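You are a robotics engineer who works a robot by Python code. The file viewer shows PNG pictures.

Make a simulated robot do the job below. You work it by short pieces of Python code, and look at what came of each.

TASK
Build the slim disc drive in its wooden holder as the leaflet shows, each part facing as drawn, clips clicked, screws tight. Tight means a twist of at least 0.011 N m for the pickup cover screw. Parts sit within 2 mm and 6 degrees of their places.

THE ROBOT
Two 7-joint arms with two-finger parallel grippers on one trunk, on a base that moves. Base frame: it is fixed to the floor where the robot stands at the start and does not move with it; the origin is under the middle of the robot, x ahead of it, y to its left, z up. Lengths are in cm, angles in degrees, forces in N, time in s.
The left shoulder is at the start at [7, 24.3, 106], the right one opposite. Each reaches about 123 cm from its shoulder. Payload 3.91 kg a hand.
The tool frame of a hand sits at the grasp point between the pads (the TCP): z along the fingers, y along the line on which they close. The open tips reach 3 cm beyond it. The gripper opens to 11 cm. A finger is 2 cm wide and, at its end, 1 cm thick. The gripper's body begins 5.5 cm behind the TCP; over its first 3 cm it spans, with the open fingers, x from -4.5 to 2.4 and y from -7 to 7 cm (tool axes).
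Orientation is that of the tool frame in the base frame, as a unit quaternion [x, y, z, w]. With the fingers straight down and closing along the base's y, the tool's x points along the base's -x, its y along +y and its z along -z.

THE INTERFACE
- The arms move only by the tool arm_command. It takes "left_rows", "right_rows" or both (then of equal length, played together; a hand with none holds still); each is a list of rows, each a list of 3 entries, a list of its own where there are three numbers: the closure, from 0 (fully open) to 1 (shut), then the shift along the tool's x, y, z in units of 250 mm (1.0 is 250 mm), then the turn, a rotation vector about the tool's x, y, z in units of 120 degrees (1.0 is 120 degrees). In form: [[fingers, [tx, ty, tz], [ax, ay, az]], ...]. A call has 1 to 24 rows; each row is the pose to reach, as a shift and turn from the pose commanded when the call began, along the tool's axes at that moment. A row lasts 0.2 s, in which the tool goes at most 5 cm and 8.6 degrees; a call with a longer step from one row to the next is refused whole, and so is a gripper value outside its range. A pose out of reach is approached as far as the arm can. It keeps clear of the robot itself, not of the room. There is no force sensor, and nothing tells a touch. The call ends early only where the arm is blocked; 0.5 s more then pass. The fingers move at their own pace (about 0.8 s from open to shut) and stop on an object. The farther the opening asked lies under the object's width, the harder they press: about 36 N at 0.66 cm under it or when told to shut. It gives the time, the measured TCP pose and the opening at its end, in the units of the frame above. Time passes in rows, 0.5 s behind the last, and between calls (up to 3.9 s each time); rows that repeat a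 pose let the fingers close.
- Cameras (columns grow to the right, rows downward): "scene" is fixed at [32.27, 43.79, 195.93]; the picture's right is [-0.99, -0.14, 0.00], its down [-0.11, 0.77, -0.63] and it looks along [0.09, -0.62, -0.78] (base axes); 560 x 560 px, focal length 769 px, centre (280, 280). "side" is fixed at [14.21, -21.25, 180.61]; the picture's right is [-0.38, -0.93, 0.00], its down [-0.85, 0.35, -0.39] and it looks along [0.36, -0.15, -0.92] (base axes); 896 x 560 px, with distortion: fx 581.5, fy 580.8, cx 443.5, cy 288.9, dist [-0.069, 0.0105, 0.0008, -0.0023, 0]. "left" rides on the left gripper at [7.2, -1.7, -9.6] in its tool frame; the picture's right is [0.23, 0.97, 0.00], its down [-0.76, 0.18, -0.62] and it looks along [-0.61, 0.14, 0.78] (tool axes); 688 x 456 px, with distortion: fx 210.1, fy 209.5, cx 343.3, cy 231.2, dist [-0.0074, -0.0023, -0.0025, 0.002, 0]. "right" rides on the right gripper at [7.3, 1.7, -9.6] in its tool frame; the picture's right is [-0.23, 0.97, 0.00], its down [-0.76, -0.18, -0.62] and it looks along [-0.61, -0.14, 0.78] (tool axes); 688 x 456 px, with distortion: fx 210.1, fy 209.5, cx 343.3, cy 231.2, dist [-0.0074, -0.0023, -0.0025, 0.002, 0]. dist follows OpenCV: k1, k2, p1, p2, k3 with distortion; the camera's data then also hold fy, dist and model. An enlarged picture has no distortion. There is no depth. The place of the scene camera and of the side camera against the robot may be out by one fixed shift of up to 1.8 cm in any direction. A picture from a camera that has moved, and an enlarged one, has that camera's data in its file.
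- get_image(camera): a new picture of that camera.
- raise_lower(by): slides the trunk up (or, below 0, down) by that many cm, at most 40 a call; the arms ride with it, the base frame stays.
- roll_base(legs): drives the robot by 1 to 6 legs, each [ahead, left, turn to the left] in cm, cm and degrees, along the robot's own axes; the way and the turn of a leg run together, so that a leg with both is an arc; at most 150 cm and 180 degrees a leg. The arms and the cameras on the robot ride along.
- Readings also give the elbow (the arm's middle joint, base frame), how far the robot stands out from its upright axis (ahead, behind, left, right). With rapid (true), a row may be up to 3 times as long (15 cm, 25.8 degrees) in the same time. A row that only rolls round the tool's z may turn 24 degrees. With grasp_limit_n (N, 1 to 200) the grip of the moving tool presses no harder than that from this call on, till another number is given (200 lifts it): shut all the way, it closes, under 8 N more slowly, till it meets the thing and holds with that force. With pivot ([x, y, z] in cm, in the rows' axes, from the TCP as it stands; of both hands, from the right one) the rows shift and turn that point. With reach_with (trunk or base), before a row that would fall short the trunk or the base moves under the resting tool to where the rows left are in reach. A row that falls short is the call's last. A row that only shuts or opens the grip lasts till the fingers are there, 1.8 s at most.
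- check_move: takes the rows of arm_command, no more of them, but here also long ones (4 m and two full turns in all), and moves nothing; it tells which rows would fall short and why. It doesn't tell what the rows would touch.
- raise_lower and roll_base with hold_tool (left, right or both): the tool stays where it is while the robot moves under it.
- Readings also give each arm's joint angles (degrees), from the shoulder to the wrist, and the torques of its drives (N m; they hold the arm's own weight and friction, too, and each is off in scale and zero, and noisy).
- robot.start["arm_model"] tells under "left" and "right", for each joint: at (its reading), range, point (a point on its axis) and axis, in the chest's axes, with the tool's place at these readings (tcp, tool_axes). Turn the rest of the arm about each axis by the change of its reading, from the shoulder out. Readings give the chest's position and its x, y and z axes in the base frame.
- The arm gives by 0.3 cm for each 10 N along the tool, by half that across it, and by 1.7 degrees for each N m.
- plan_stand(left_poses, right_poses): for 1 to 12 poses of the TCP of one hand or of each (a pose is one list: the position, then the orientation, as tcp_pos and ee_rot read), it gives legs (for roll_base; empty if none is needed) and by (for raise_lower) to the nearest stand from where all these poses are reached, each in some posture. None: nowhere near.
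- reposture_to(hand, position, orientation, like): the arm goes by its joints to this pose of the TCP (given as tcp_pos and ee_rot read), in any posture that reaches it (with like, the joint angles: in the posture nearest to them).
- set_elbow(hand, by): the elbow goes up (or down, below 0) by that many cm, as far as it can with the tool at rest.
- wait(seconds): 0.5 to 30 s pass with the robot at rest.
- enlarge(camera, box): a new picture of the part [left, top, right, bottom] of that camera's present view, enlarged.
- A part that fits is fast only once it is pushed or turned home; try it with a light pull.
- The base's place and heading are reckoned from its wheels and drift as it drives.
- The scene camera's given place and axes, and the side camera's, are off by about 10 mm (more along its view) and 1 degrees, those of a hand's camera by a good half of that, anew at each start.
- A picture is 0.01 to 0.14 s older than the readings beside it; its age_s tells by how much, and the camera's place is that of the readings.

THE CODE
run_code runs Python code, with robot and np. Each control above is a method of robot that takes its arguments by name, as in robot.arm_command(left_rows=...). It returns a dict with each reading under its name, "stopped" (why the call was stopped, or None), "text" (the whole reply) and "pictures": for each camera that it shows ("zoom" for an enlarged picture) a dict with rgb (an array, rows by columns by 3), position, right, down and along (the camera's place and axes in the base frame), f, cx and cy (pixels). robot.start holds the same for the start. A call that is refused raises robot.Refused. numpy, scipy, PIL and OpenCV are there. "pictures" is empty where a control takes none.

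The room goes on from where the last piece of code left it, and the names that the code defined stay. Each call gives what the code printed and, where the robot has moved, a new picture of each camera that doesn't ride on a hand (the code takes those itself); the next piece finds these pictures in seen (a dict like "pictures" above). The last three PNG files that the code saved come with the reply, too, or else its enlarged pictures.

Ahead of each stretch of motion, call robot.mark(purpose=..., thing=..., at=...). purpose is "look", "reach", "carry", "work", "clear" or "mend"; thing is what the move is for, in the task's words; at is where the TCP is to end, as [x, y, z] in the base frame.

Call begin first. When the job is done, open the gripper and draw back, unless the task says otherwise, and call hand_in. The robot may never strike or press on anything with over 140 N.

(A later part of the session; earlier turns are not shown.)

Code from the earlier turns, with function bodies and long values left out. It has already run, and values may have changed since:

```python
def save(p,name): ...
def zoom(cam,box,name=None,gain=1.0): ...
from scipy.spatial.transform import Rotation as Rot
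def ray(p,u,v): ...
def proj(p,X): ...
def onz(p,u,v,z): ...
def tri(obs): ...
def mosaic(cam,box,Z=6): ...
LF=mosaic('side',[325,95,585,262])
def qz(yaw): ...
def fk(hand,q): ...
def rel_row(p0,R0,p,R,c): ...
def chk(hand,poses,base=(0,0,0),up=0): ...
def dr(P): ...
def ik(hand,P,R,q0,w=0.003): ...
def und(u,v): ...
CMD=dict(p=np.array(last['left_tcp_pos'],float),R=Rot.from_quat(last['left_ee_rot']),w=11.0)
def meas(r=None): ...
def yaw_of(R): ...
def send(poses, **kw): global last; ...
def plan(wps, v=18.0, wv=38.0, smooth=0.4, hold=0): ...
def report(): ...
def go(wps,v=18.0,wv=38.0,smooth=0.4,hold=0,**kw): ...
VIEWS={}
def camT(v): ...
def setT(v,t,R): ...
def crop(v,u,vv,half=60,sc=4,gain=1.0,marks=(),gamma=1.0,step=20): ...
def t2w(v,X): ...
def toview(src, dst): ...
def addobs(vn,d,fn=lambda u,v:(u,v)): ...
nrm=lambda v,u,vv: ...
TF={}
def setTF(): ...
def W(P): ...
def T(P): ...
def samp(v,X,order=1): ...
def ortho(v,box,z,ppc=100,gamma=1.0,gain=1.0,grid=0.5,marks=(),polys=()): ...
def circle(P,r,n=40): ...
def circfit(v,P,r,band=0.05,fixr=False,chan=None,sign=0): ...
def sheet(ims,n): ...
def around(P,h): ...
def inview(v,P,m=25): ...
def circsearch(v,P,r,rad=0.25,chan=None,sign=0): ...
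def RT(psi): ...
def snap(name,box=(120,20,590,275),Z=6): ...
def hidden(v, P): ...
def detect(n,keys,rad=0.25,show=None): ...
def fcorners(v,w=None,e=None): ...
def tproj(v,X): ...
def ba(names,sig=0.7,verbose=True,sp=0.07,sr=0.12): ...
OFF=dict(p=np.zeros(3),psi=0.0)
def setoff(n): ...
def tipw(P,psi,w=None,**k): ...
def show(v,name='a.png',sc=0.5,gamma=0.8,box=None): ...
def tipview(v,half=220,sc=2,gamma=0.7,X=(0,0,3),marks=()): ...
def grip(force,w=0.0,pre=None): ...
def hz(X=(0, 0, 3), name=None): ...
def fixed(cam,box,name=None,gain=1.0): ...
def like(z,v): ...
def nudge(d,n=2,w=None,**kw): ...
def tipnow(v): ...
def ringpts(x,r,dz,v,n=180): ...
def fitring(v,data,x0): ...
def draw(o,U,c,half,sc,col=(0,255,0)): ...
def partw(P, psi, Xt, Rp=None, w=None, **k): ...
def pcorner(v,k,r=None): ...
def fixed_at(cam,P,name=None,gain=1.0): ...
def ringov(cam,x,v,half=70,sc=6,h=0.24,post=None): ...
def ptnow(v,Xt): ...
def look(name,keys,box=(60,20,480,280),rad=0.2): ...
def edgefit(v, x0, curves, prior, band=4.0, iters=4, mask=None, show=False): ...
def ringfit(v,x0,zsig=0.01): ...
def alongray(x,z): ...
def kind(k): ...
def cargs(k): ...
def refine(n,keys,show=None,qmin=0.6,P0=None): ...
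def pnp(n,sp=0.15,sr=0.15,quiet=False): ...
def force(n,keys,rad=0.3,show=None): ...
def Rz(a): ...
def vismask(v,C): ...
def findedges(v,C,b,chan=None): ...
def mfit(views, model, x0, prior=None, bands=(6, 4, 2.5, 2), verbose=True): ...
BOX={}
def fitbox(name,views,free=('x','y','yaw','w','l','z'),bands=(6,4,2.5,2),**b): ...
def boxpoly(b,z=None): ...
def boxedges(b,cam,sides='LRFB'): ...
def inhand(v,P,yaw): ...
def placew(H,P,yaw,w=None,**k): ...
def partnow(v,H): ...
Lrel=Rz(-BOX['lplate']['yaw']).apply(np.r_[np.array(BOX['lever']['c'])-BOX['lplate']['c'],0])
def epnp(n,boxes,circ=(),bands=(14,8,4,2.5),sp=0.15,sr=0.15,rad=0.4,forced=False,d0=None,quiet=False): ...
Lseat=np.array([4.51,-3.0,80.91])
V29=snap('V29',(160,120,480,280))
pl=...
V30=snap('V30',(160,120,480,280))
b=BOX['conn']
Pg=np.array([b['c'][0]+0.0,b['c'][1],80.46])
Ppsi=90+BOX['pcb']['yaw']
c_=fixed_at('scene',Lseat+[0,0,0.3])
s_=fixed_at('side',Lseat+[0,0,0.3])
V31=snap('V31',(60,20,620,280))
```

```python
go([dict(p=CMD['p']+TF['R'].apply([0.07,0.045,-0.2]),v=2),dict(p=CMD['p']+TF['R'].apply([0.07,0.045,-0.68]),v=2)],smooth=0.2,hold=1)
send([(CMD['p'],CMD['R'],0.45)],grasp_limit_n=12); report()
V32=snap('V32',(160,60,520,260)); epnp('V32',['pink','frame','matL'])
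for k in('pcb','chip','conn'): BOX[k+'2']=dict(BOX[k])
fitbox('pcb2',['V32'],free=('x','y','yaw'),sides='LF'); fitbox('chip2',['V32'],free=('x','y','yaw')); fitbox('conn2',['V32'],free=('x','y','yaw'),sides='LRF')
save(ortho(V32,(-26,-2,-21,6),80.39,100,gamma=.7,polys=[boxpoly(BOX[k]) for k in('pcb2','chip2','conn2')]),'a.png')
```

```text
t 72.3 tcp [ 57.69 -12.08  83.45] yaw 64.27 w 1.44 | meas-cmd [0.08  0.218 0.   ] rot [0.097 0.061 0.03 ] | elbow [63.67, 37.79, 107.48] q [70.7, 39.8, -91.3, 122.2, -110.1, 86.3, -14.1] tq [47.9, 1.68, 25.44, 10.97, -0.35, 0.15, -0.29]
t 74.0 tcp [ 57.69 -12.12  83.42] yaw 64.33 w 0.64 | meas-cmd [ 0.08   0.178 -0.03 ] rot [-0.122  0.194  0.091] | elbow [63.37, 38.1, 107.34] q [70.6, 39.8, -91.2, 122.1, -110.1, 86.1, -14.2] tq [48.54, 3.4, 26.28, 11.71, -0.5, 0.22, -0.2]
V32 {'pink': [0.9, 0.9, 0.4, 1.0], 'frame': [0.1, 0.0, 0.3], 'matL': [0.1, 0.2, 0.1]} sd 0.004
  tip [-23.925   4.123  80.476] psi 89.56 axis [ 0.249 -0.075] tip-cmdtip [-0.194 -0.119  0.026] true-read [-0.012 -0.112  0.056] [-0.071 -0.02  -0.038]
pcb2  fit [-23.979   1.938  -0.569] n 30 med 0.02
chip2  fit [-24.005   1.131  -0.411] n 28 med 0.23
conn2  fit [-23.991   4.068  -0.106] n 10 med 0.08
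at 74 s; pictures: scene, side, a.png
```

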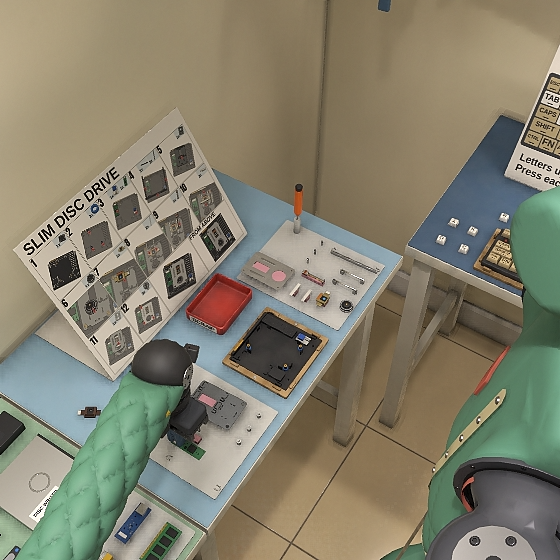

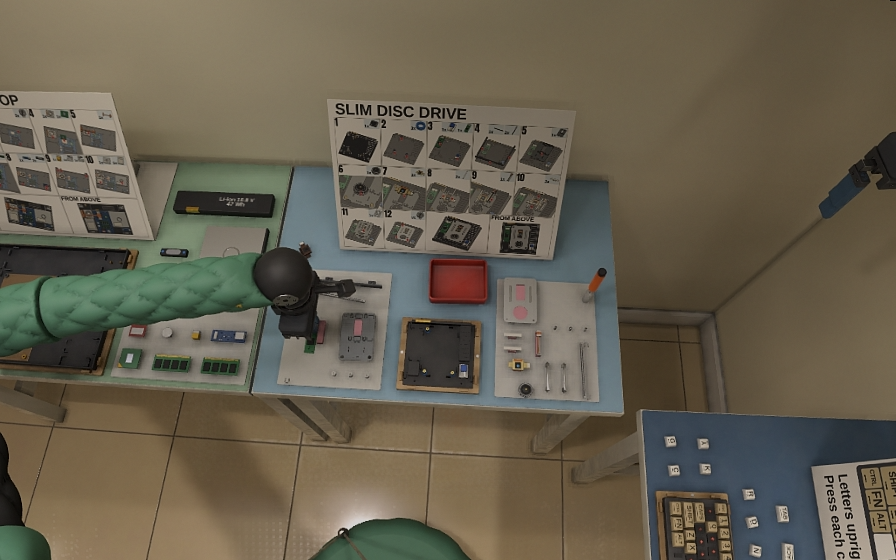

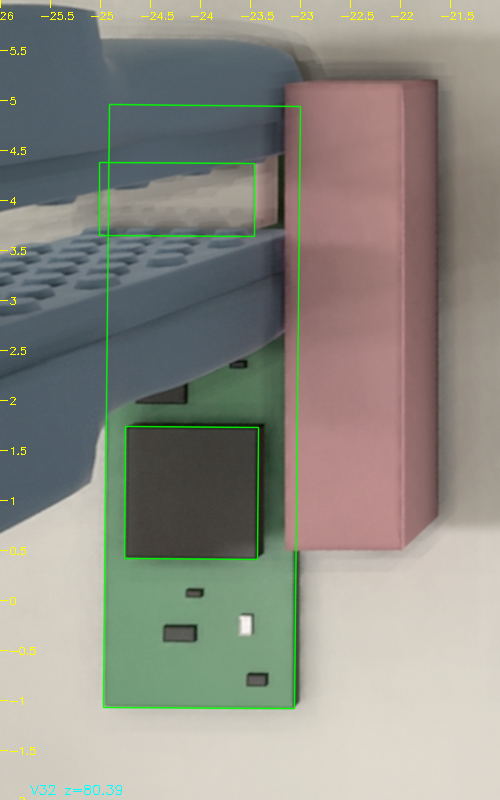

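```python
HP=inhand(V32,[-23.985,1.936,80.26],-0.53); Pseat=np.array([-4.51,1.64,80.91])
OFF['p']=np.array([-0.2,-0.16,0.06]); OFF['psi']=0.05
robot.mark(purpose='carry',thing='circuit board into its seat',at=list(W([-4.45,3.85,84.3])))
go([dict(p=CMD['p']+[0,0,1.6],v=5),placew(HP,[-22,1.9,83.0],-0.4),placew(HP,Pseat+[-0.6,0,2.1],0,v=17),placew(HP,Pseat+[-0.03,0,1.5],0,v=5),placew(HP,Pseat+[-0.03,0,0.95],0,v=2.5)])
```

```text
t 76.6 tcp [ 49.   -29.6   85.25] yaw 64.84 w 0.64 | meas-cmd [-0.092  0.152  0.234] rot [0.011 0.118 0.068] | elbow [65.52, 18.49, 105.18] q [71.2, 18.7, -90.8, 114.4, -109.4, 90.7, -1.2] tq [52.7, -2.98, 27.63, 11.5, -0.36, 0.1, -0.27]
at 77 s; pictures: scene, side
```

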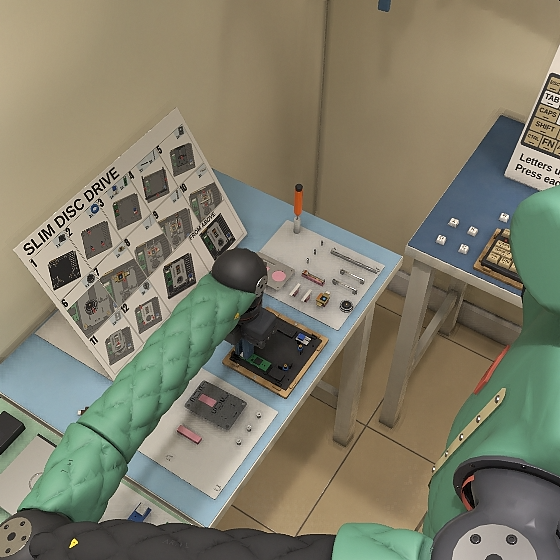

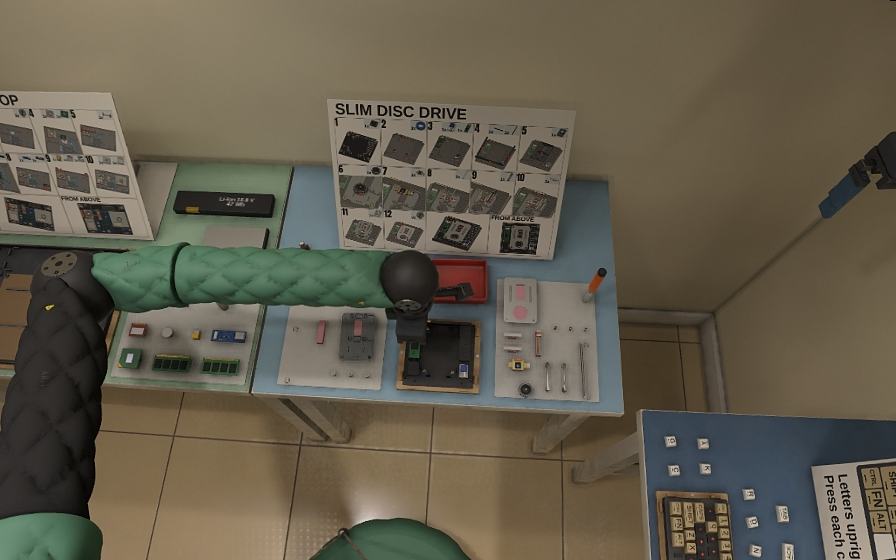

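```python
V33=snap('V33',(60,20,620,280)); epnp('V33',['base','gold'],['p1','p2','p3'],forced=True)
P,e=partnow(V33,HP); print('pcb',P-Pseat,e)
def partmodel(parts,P0,e0):
    # parts: boxes in the part's frame; x = dx,dy,dz,yaw,pitch(y),roll(x)
    def model(x,cam):
        R=Rot.from_euler('zyx',np.array(e0)+x[3:6],degrees=True); P=P0+x[:3]; cl=R.inv().apply(np.array(cam)-P)
        return [P+R.apply(C) for b in parts for C in boxedges(b,cl)]
    return model
def localbox(b,o,yaw,z0,**k):
    c=Rz(-yaw).apply([b['c'][0]-o[0],b['c'][1]-o[1],0]); return dict(b,c=list(c[:2]),yaw=b['yaw']-yaw,z=b['z']-z0,**k)
PCBM=[localbox(BOX[k],BOX['pcb']['c'],BOX['pcb']['yaw'],80.26) for k in('pcb','chip')]
def refit(v,H,parts,extra=(),sig=(.1,.1,.03,2,1,1),bands=(8,4,2.5,2)):
    P,e=partnow(v,H); x=mfit([v]+list(extra),partmodel(parts,P,e),np.zeros(6),prior=lambda x:x/np.array(sig),bands=bands)
    P=P+x[:3]; R=Rot.from_euler('zyx',e+x[3:],degrees=True)
    return (v['tR'].inv().apply(W(P)-v['tp']),v['tR'].inv()*TF['R']*R)
def partpolys(v,H,parts):
    P,e=partnow(v,H); R=Rot.from_euler('zyx',e,degrees=True); return [P+R.apply(boxpoly(b)) for b in parts]
HP2=refit(V33,HP,PCBM); P,e=partnow(V33,HP2); print('pcb',P-Pseat,e)
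save(ortho(V33,(-7,-3,-1,7),81.2,100,gamma=.6,polys=partpolys(V33,HP2,PCBM)),'a.png'); show(V33,'b.png')
```

```text
V33 {'base': [0.2, 0.2, 0.2], 'gold': [1.0, 0.7, 0.2, 0.2], 'p1': 0.0, 'p2': 0.2, 'p3': 0.0} sd 0.011
  tip [-4.518  3.878 82.137] psi 90.07 axis [ 0.173 -0.034] tip-cmdtip [-0.22  -0.11   0.121] true-read [-0.118  0.036 -0.113] [ 0.042 -0.186 -0.045]
pcb [-0.05   0.05   1.009] [-0.027  0.076  0.039]
  fit [-0.004 -0.004  0.001 -0.028  0.167 -0.039] n 71 med 0.21
pcb [-0.053  0.046  1.01 ] [-0.055  0.243 -0.001]
at 77 s; pictures: a.png, b.png
```

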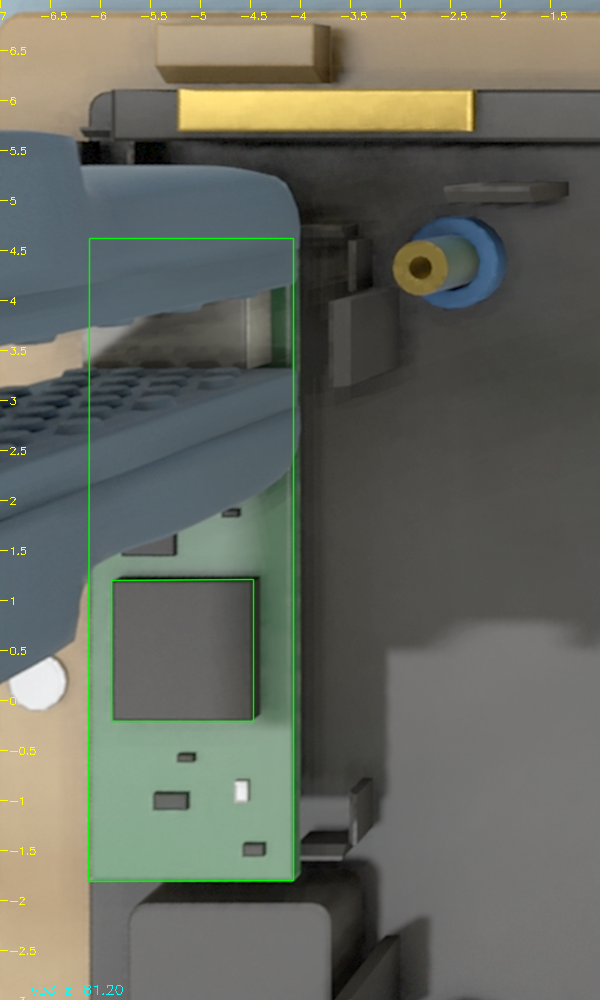

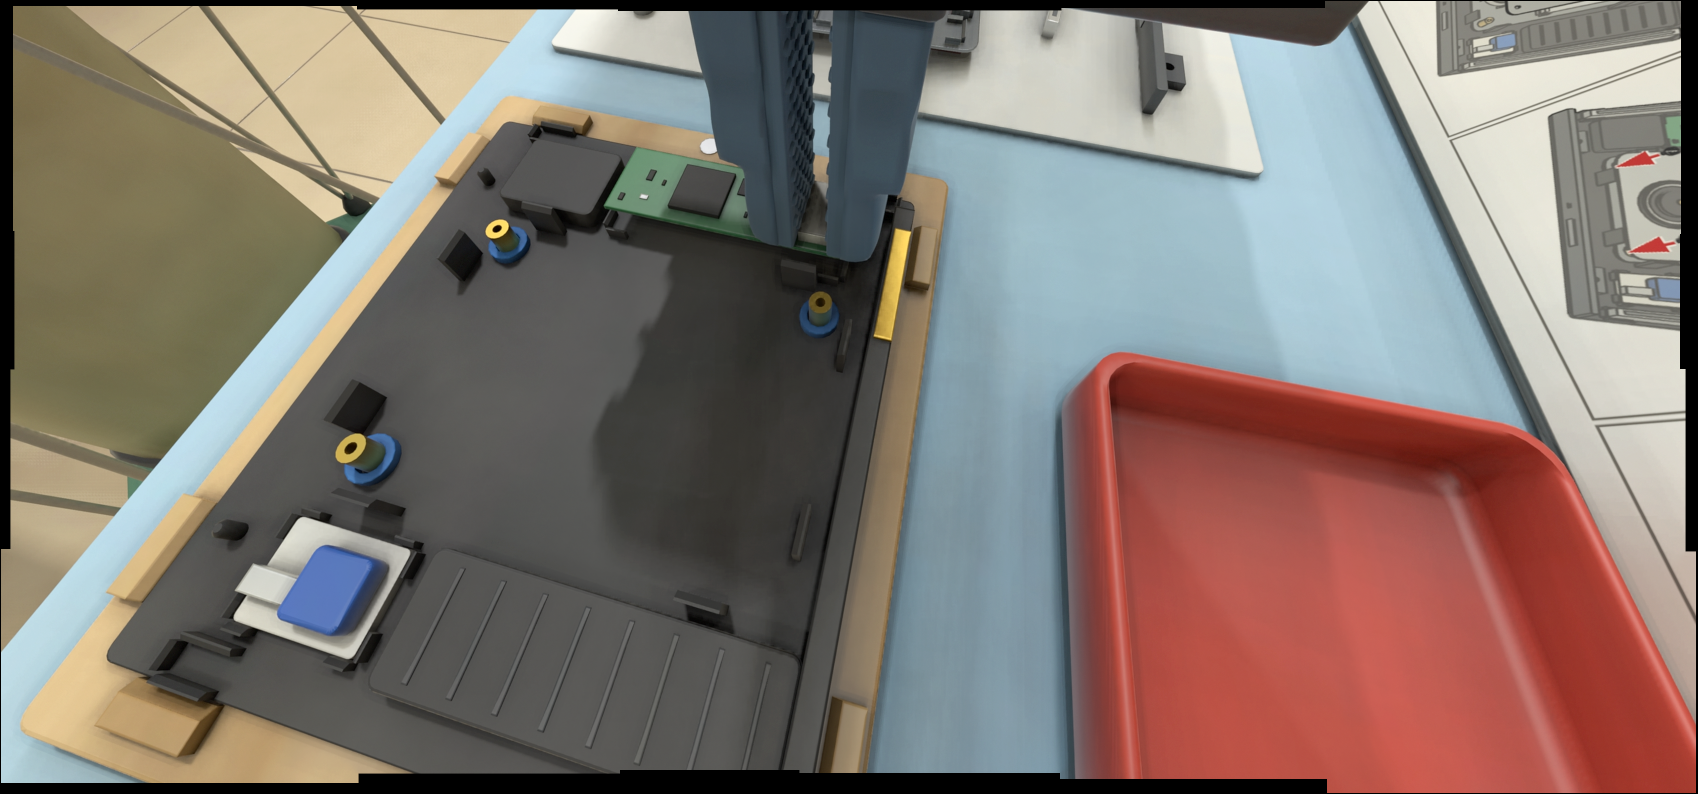

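```python
HP=HP2
go([dict(p=CMD['p']+TF['R'].apply([0.04,-0.035,-0.3]),v=2),dict(p=CMD['p']+TF['R'].apply([0.04,-0.035,-0.86]),v=1.5)],smooth=0.2)
setoff('V33')
V34=snap('V34',(260,20,620,260)); epnp('V34',['base','gold'],['p1','p2','p3'],forced=True)
HP2=refit(V34,HP,PCBM); P,e=partnow(V34,HP2); print('pcb',P-Pseat,e)
save(ortho(V34,(-7,-3,-1,7),81.2,100,gamma=.6,polys=partpolys(V34,HP2,PCBM)),'a.png')
```

```text
t 77.8 tcp [ 48.9  -29.54  84.37] yaw 64.84 w 0.64 | meas-cmd [-0.143  0.233  0.214] rot [0.072 0.021 0.068] | elbow [65.71, 18.13, 104.53] q [70.7, 18.6, -91.3, 114.1, -110.1, 90.2, -1.3] tq [53.79, -1.9, 27.56, 11.3, -0.13, 0.1, -0.41]
V34 {'base': [0.2, 0.0, 0.1], 'gold': [1.5, 0.5, 0.3, 0.1], 'p1': 0.1, 'p2': 0.3, 'p3': 0.1} sd 0.01
  tip [-4.438  3.791 81.234] psi 90.12 axis [ 0.153 -0.037] tip-cmdtip [-0.18  -0.162  0.078] true-read [-0.026  0.065 -0.136] [ 0.    -0.095  0.012]
  fit [-0.006 -0.003 -0.012  0.071 -0.374 -0.032] n 70 med 0.21
pcb [ 0.023 -0.044  0.096] [ 0.073 -0.111 -0.035]
at 78 s; pictures: scene, side, a.png
```

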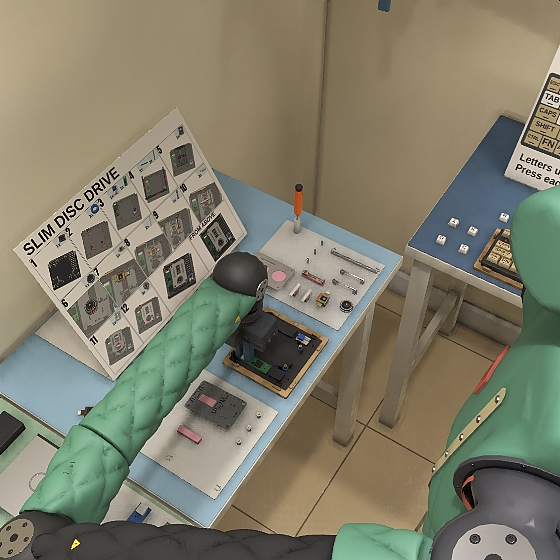

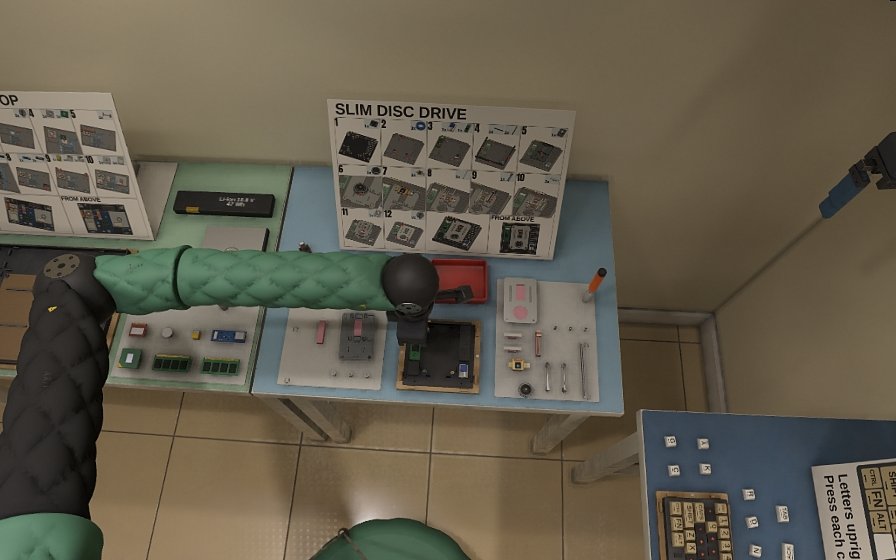

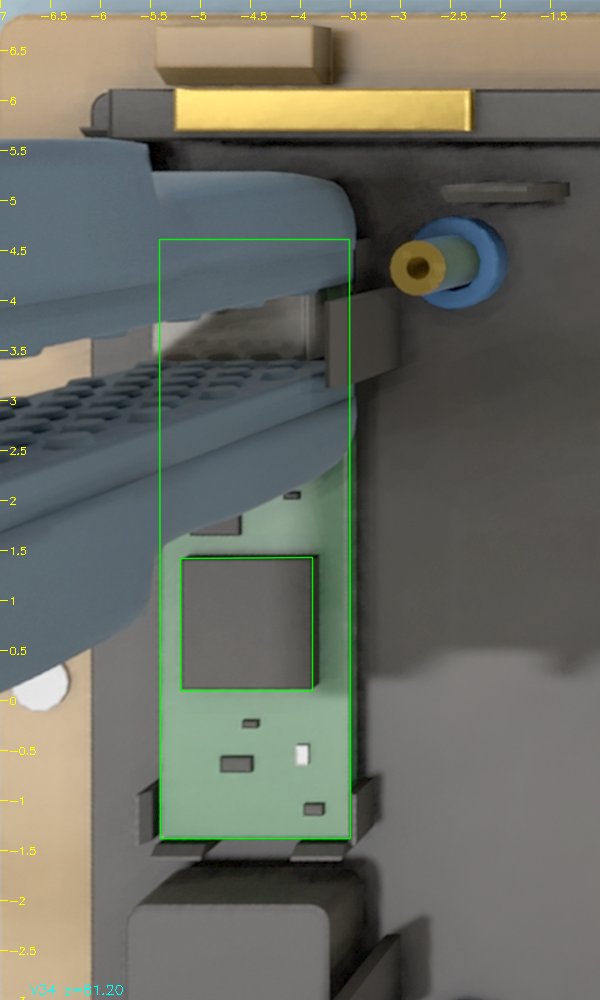

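```python
send([(CMD['p'],CMD['R'],1.1)]); report()
V35=snap('V35',(260,20,620,260)); epnp('V35',['base','gold'],['p1','p2','p3'],forced=True)
c_=fixed_at('scene',Pseat+[0,-1,0.3]); s_=fixed_at('side',Pseat+[0,-1,0.3])
Hs=inhand(V35,Pseat+[0,0,0.05],0); Hs=refit(V35,Hs,PCBM,extra=[c_],sig=(.1,.1,.2,2,2,2)); P,e=partnow(V35,Hs); print('pcb',P-Pseat,e)
save(np.hstack([ortho(v,(-7,-3,-2,7),81.05,90,gamma=.6,polys=partpolys(V35,Hs,PCBM)) for v in(V35,c_,s_)]),'a.png')
```

```text
t 79.0 tcp [ 48.94 -29.53  84.37] yaw 64.68 w 1.1 | meas-cmd [-0.103  0.243  0.214] rot [-0.148  0.153 -0.09 ] | elbow [65.58, 18.31, 104.31] q [70.6, 18.7, -91.2, 114.1, -110.1, 90.0, -1.4] tq [53.13, -2.32, 27.02, 10.72, -0.32, 0.37, -0.39]
V35 {'base': [0.3, 0.1, 0.0], 'gold': [0.2, 0.2, 0.2], 'p1': 0.2, 'p2': 0.2, 'p3': 0.1} sd 0.01
  tip [-4.478  3.833 81.237] psi 90.02 axis [ 0.413 -0.054] tip-cmdtip [-0.22  -0.12   0.081] true-read [-0.053  0.076 -0.133] [-0.008 -0.1    0.069]
  fit [ 0.013 -0.062  0.12   0.03   0.491  0.698] n 149 med 0.28
pcb [ 0.013 -0.062  0.17 ] [0.03  0.491 0.698]
at 79 s; pictures: scene, side, a.png
```

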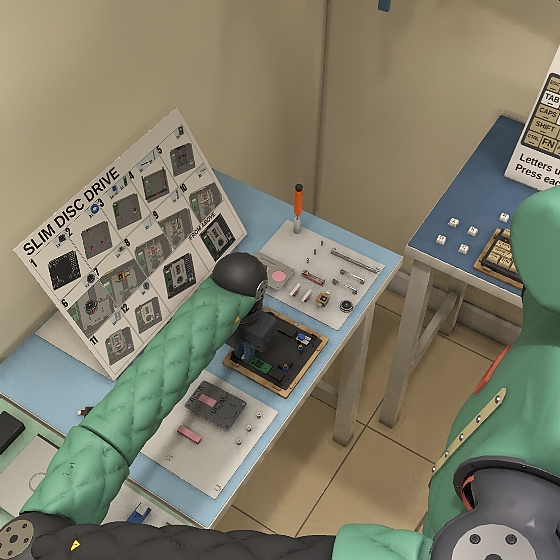

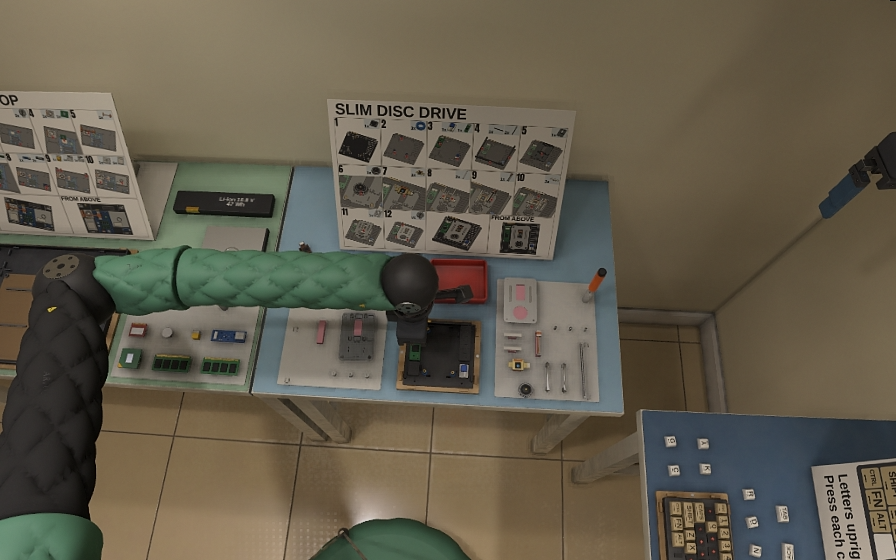

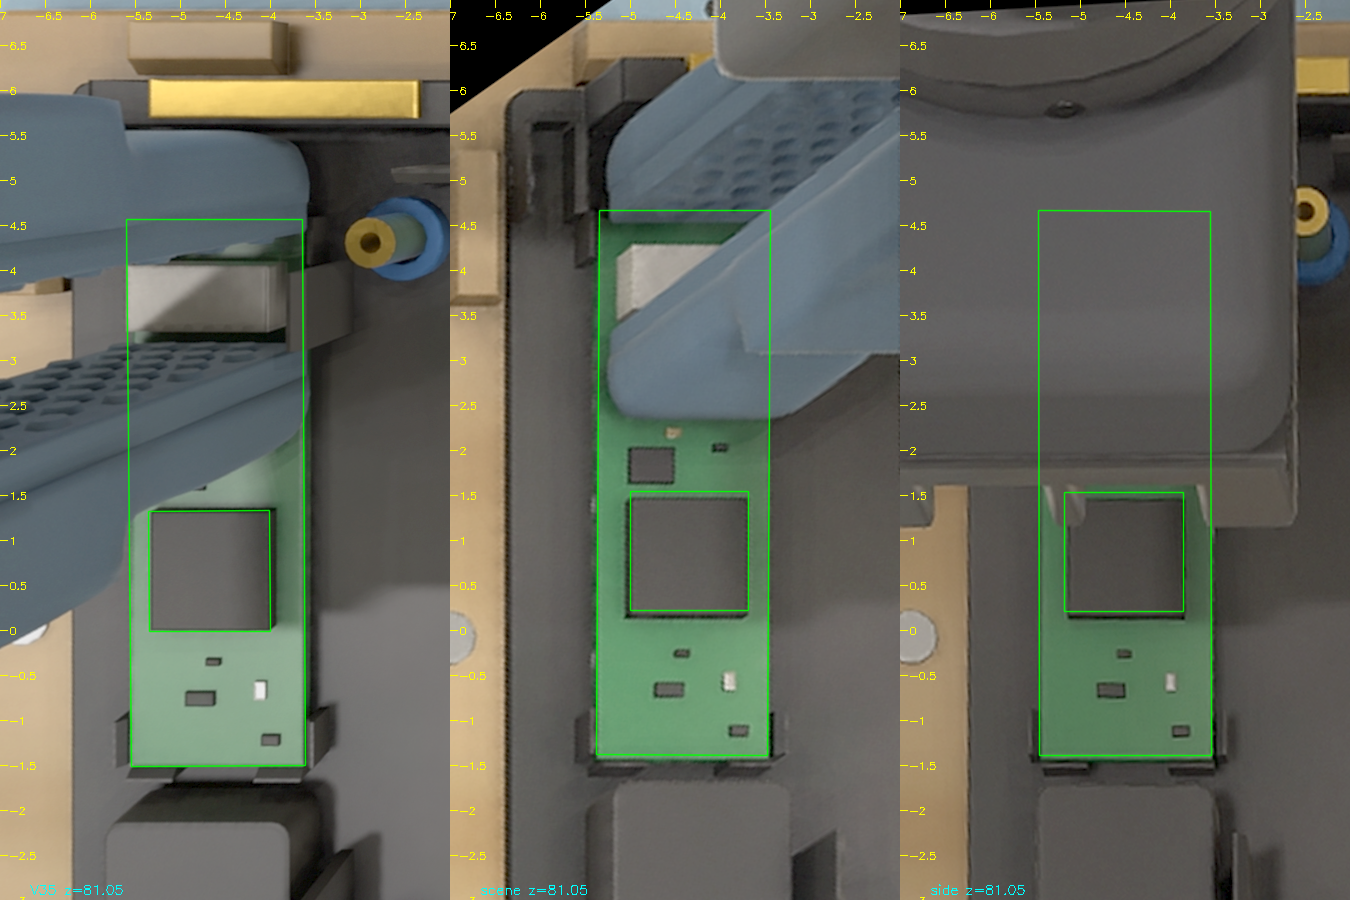

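```python
OFF['p']=np.array([-0.2,-0.13,0.08]); OFF['psi']=0
robot.mark(purpose='work',thing='press the circuit board until it clicks',at=list(W([-4.5,1.5,84.18])))
go([tipw([-4.5,3.85,82.0],90,1.1,v=4),tipw([-4.5,1.5,82.0],90,0.3,v=6),tipw([-4.5,1.5,81.4],90,0.3,v=3),tipw([-4.5,1.5,80.72],90,0.3,v=1.5)],smooth=0.2,hold=1)
V36=snap('V36',(160,20,620,260)); epnp('V36',['base','gold'],['p1','p2','p3'],forced=True,d0=np.zeros(6))
save(tipview(V36,350,1),'a.png')
```

```text
t 81.4 tcp [ 46.98 -28.65  84.15] yaw 64.84 w 0.31 | meas-cmd [0.029 0.103 0.51 ] rot [ 0.22  -0.132  0.111] | elbow [65.53, 18.45, 104.06] q [70.3, 18.6, -91.9, 116.3, -110.8, 91.1, 1.2] tq [45.75, -0.24, 19.19, 7.52, -0.35, -0.2, -0.44]
V36 {'base': [0.0, 0.2], 'gold': [1.0, 0.5, 0.0, 0.2], 'p1': 0.1, 'p2': 0.3, 'p3': 0.1} sd 0.007
  tip [-4.492  1.463 81.125] psi 90.08 axis [-0.324  0.083] tip-cmdtip [-0.192 -0.167  0.485] true-read [-0.069 -0.153 -0.026] [ 0.038 -0.081 -0.026]
at 81 s; pictures: scene, side, a.png
```

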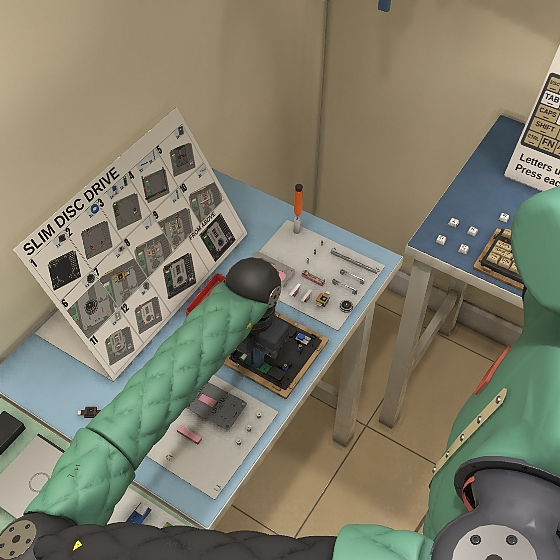

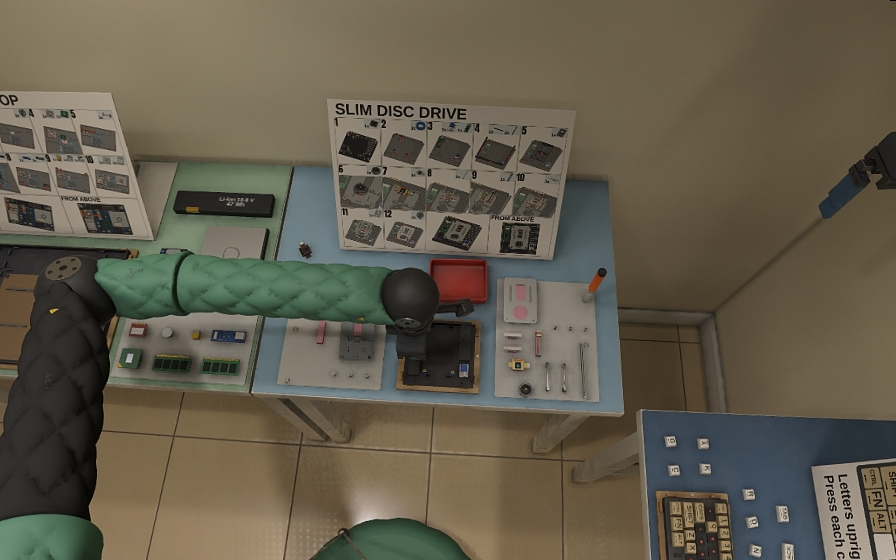

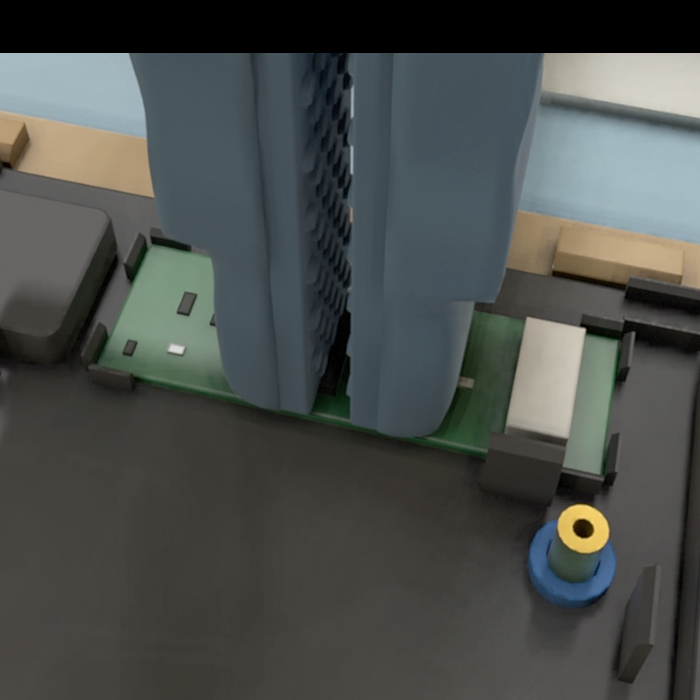

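```python
save(np.vstack([ortho(VIEWS[n],(-26.5,8.5,-10.5,15.5),80.26,110,gamma=.7,grid=.5) for n in('S0','C0')]),'a.png')
save(np.vstack([ortho(VIEWS[n],(-26.5,8.5,-10.5,16.5),80.26,110,gamma=.7,grid=.5) for n in('V31','V33')]),'b.png')
save(np.hstack([ortho(VIEWS[n],(25,-7.5,28.5,4.5),80.26,130,gamma=.9,grid=.5) for n in('S0','C0')]),'c.png')
print(T(V31['position']),T(V33['position']),LF['rgb'].shape)
```

```text
[-16.338   5.818  93.628] [ 3.176  5.754 94.645] (1011, 1570, 3)
at 81 s; pictures: a.png, b.png, c.png
```

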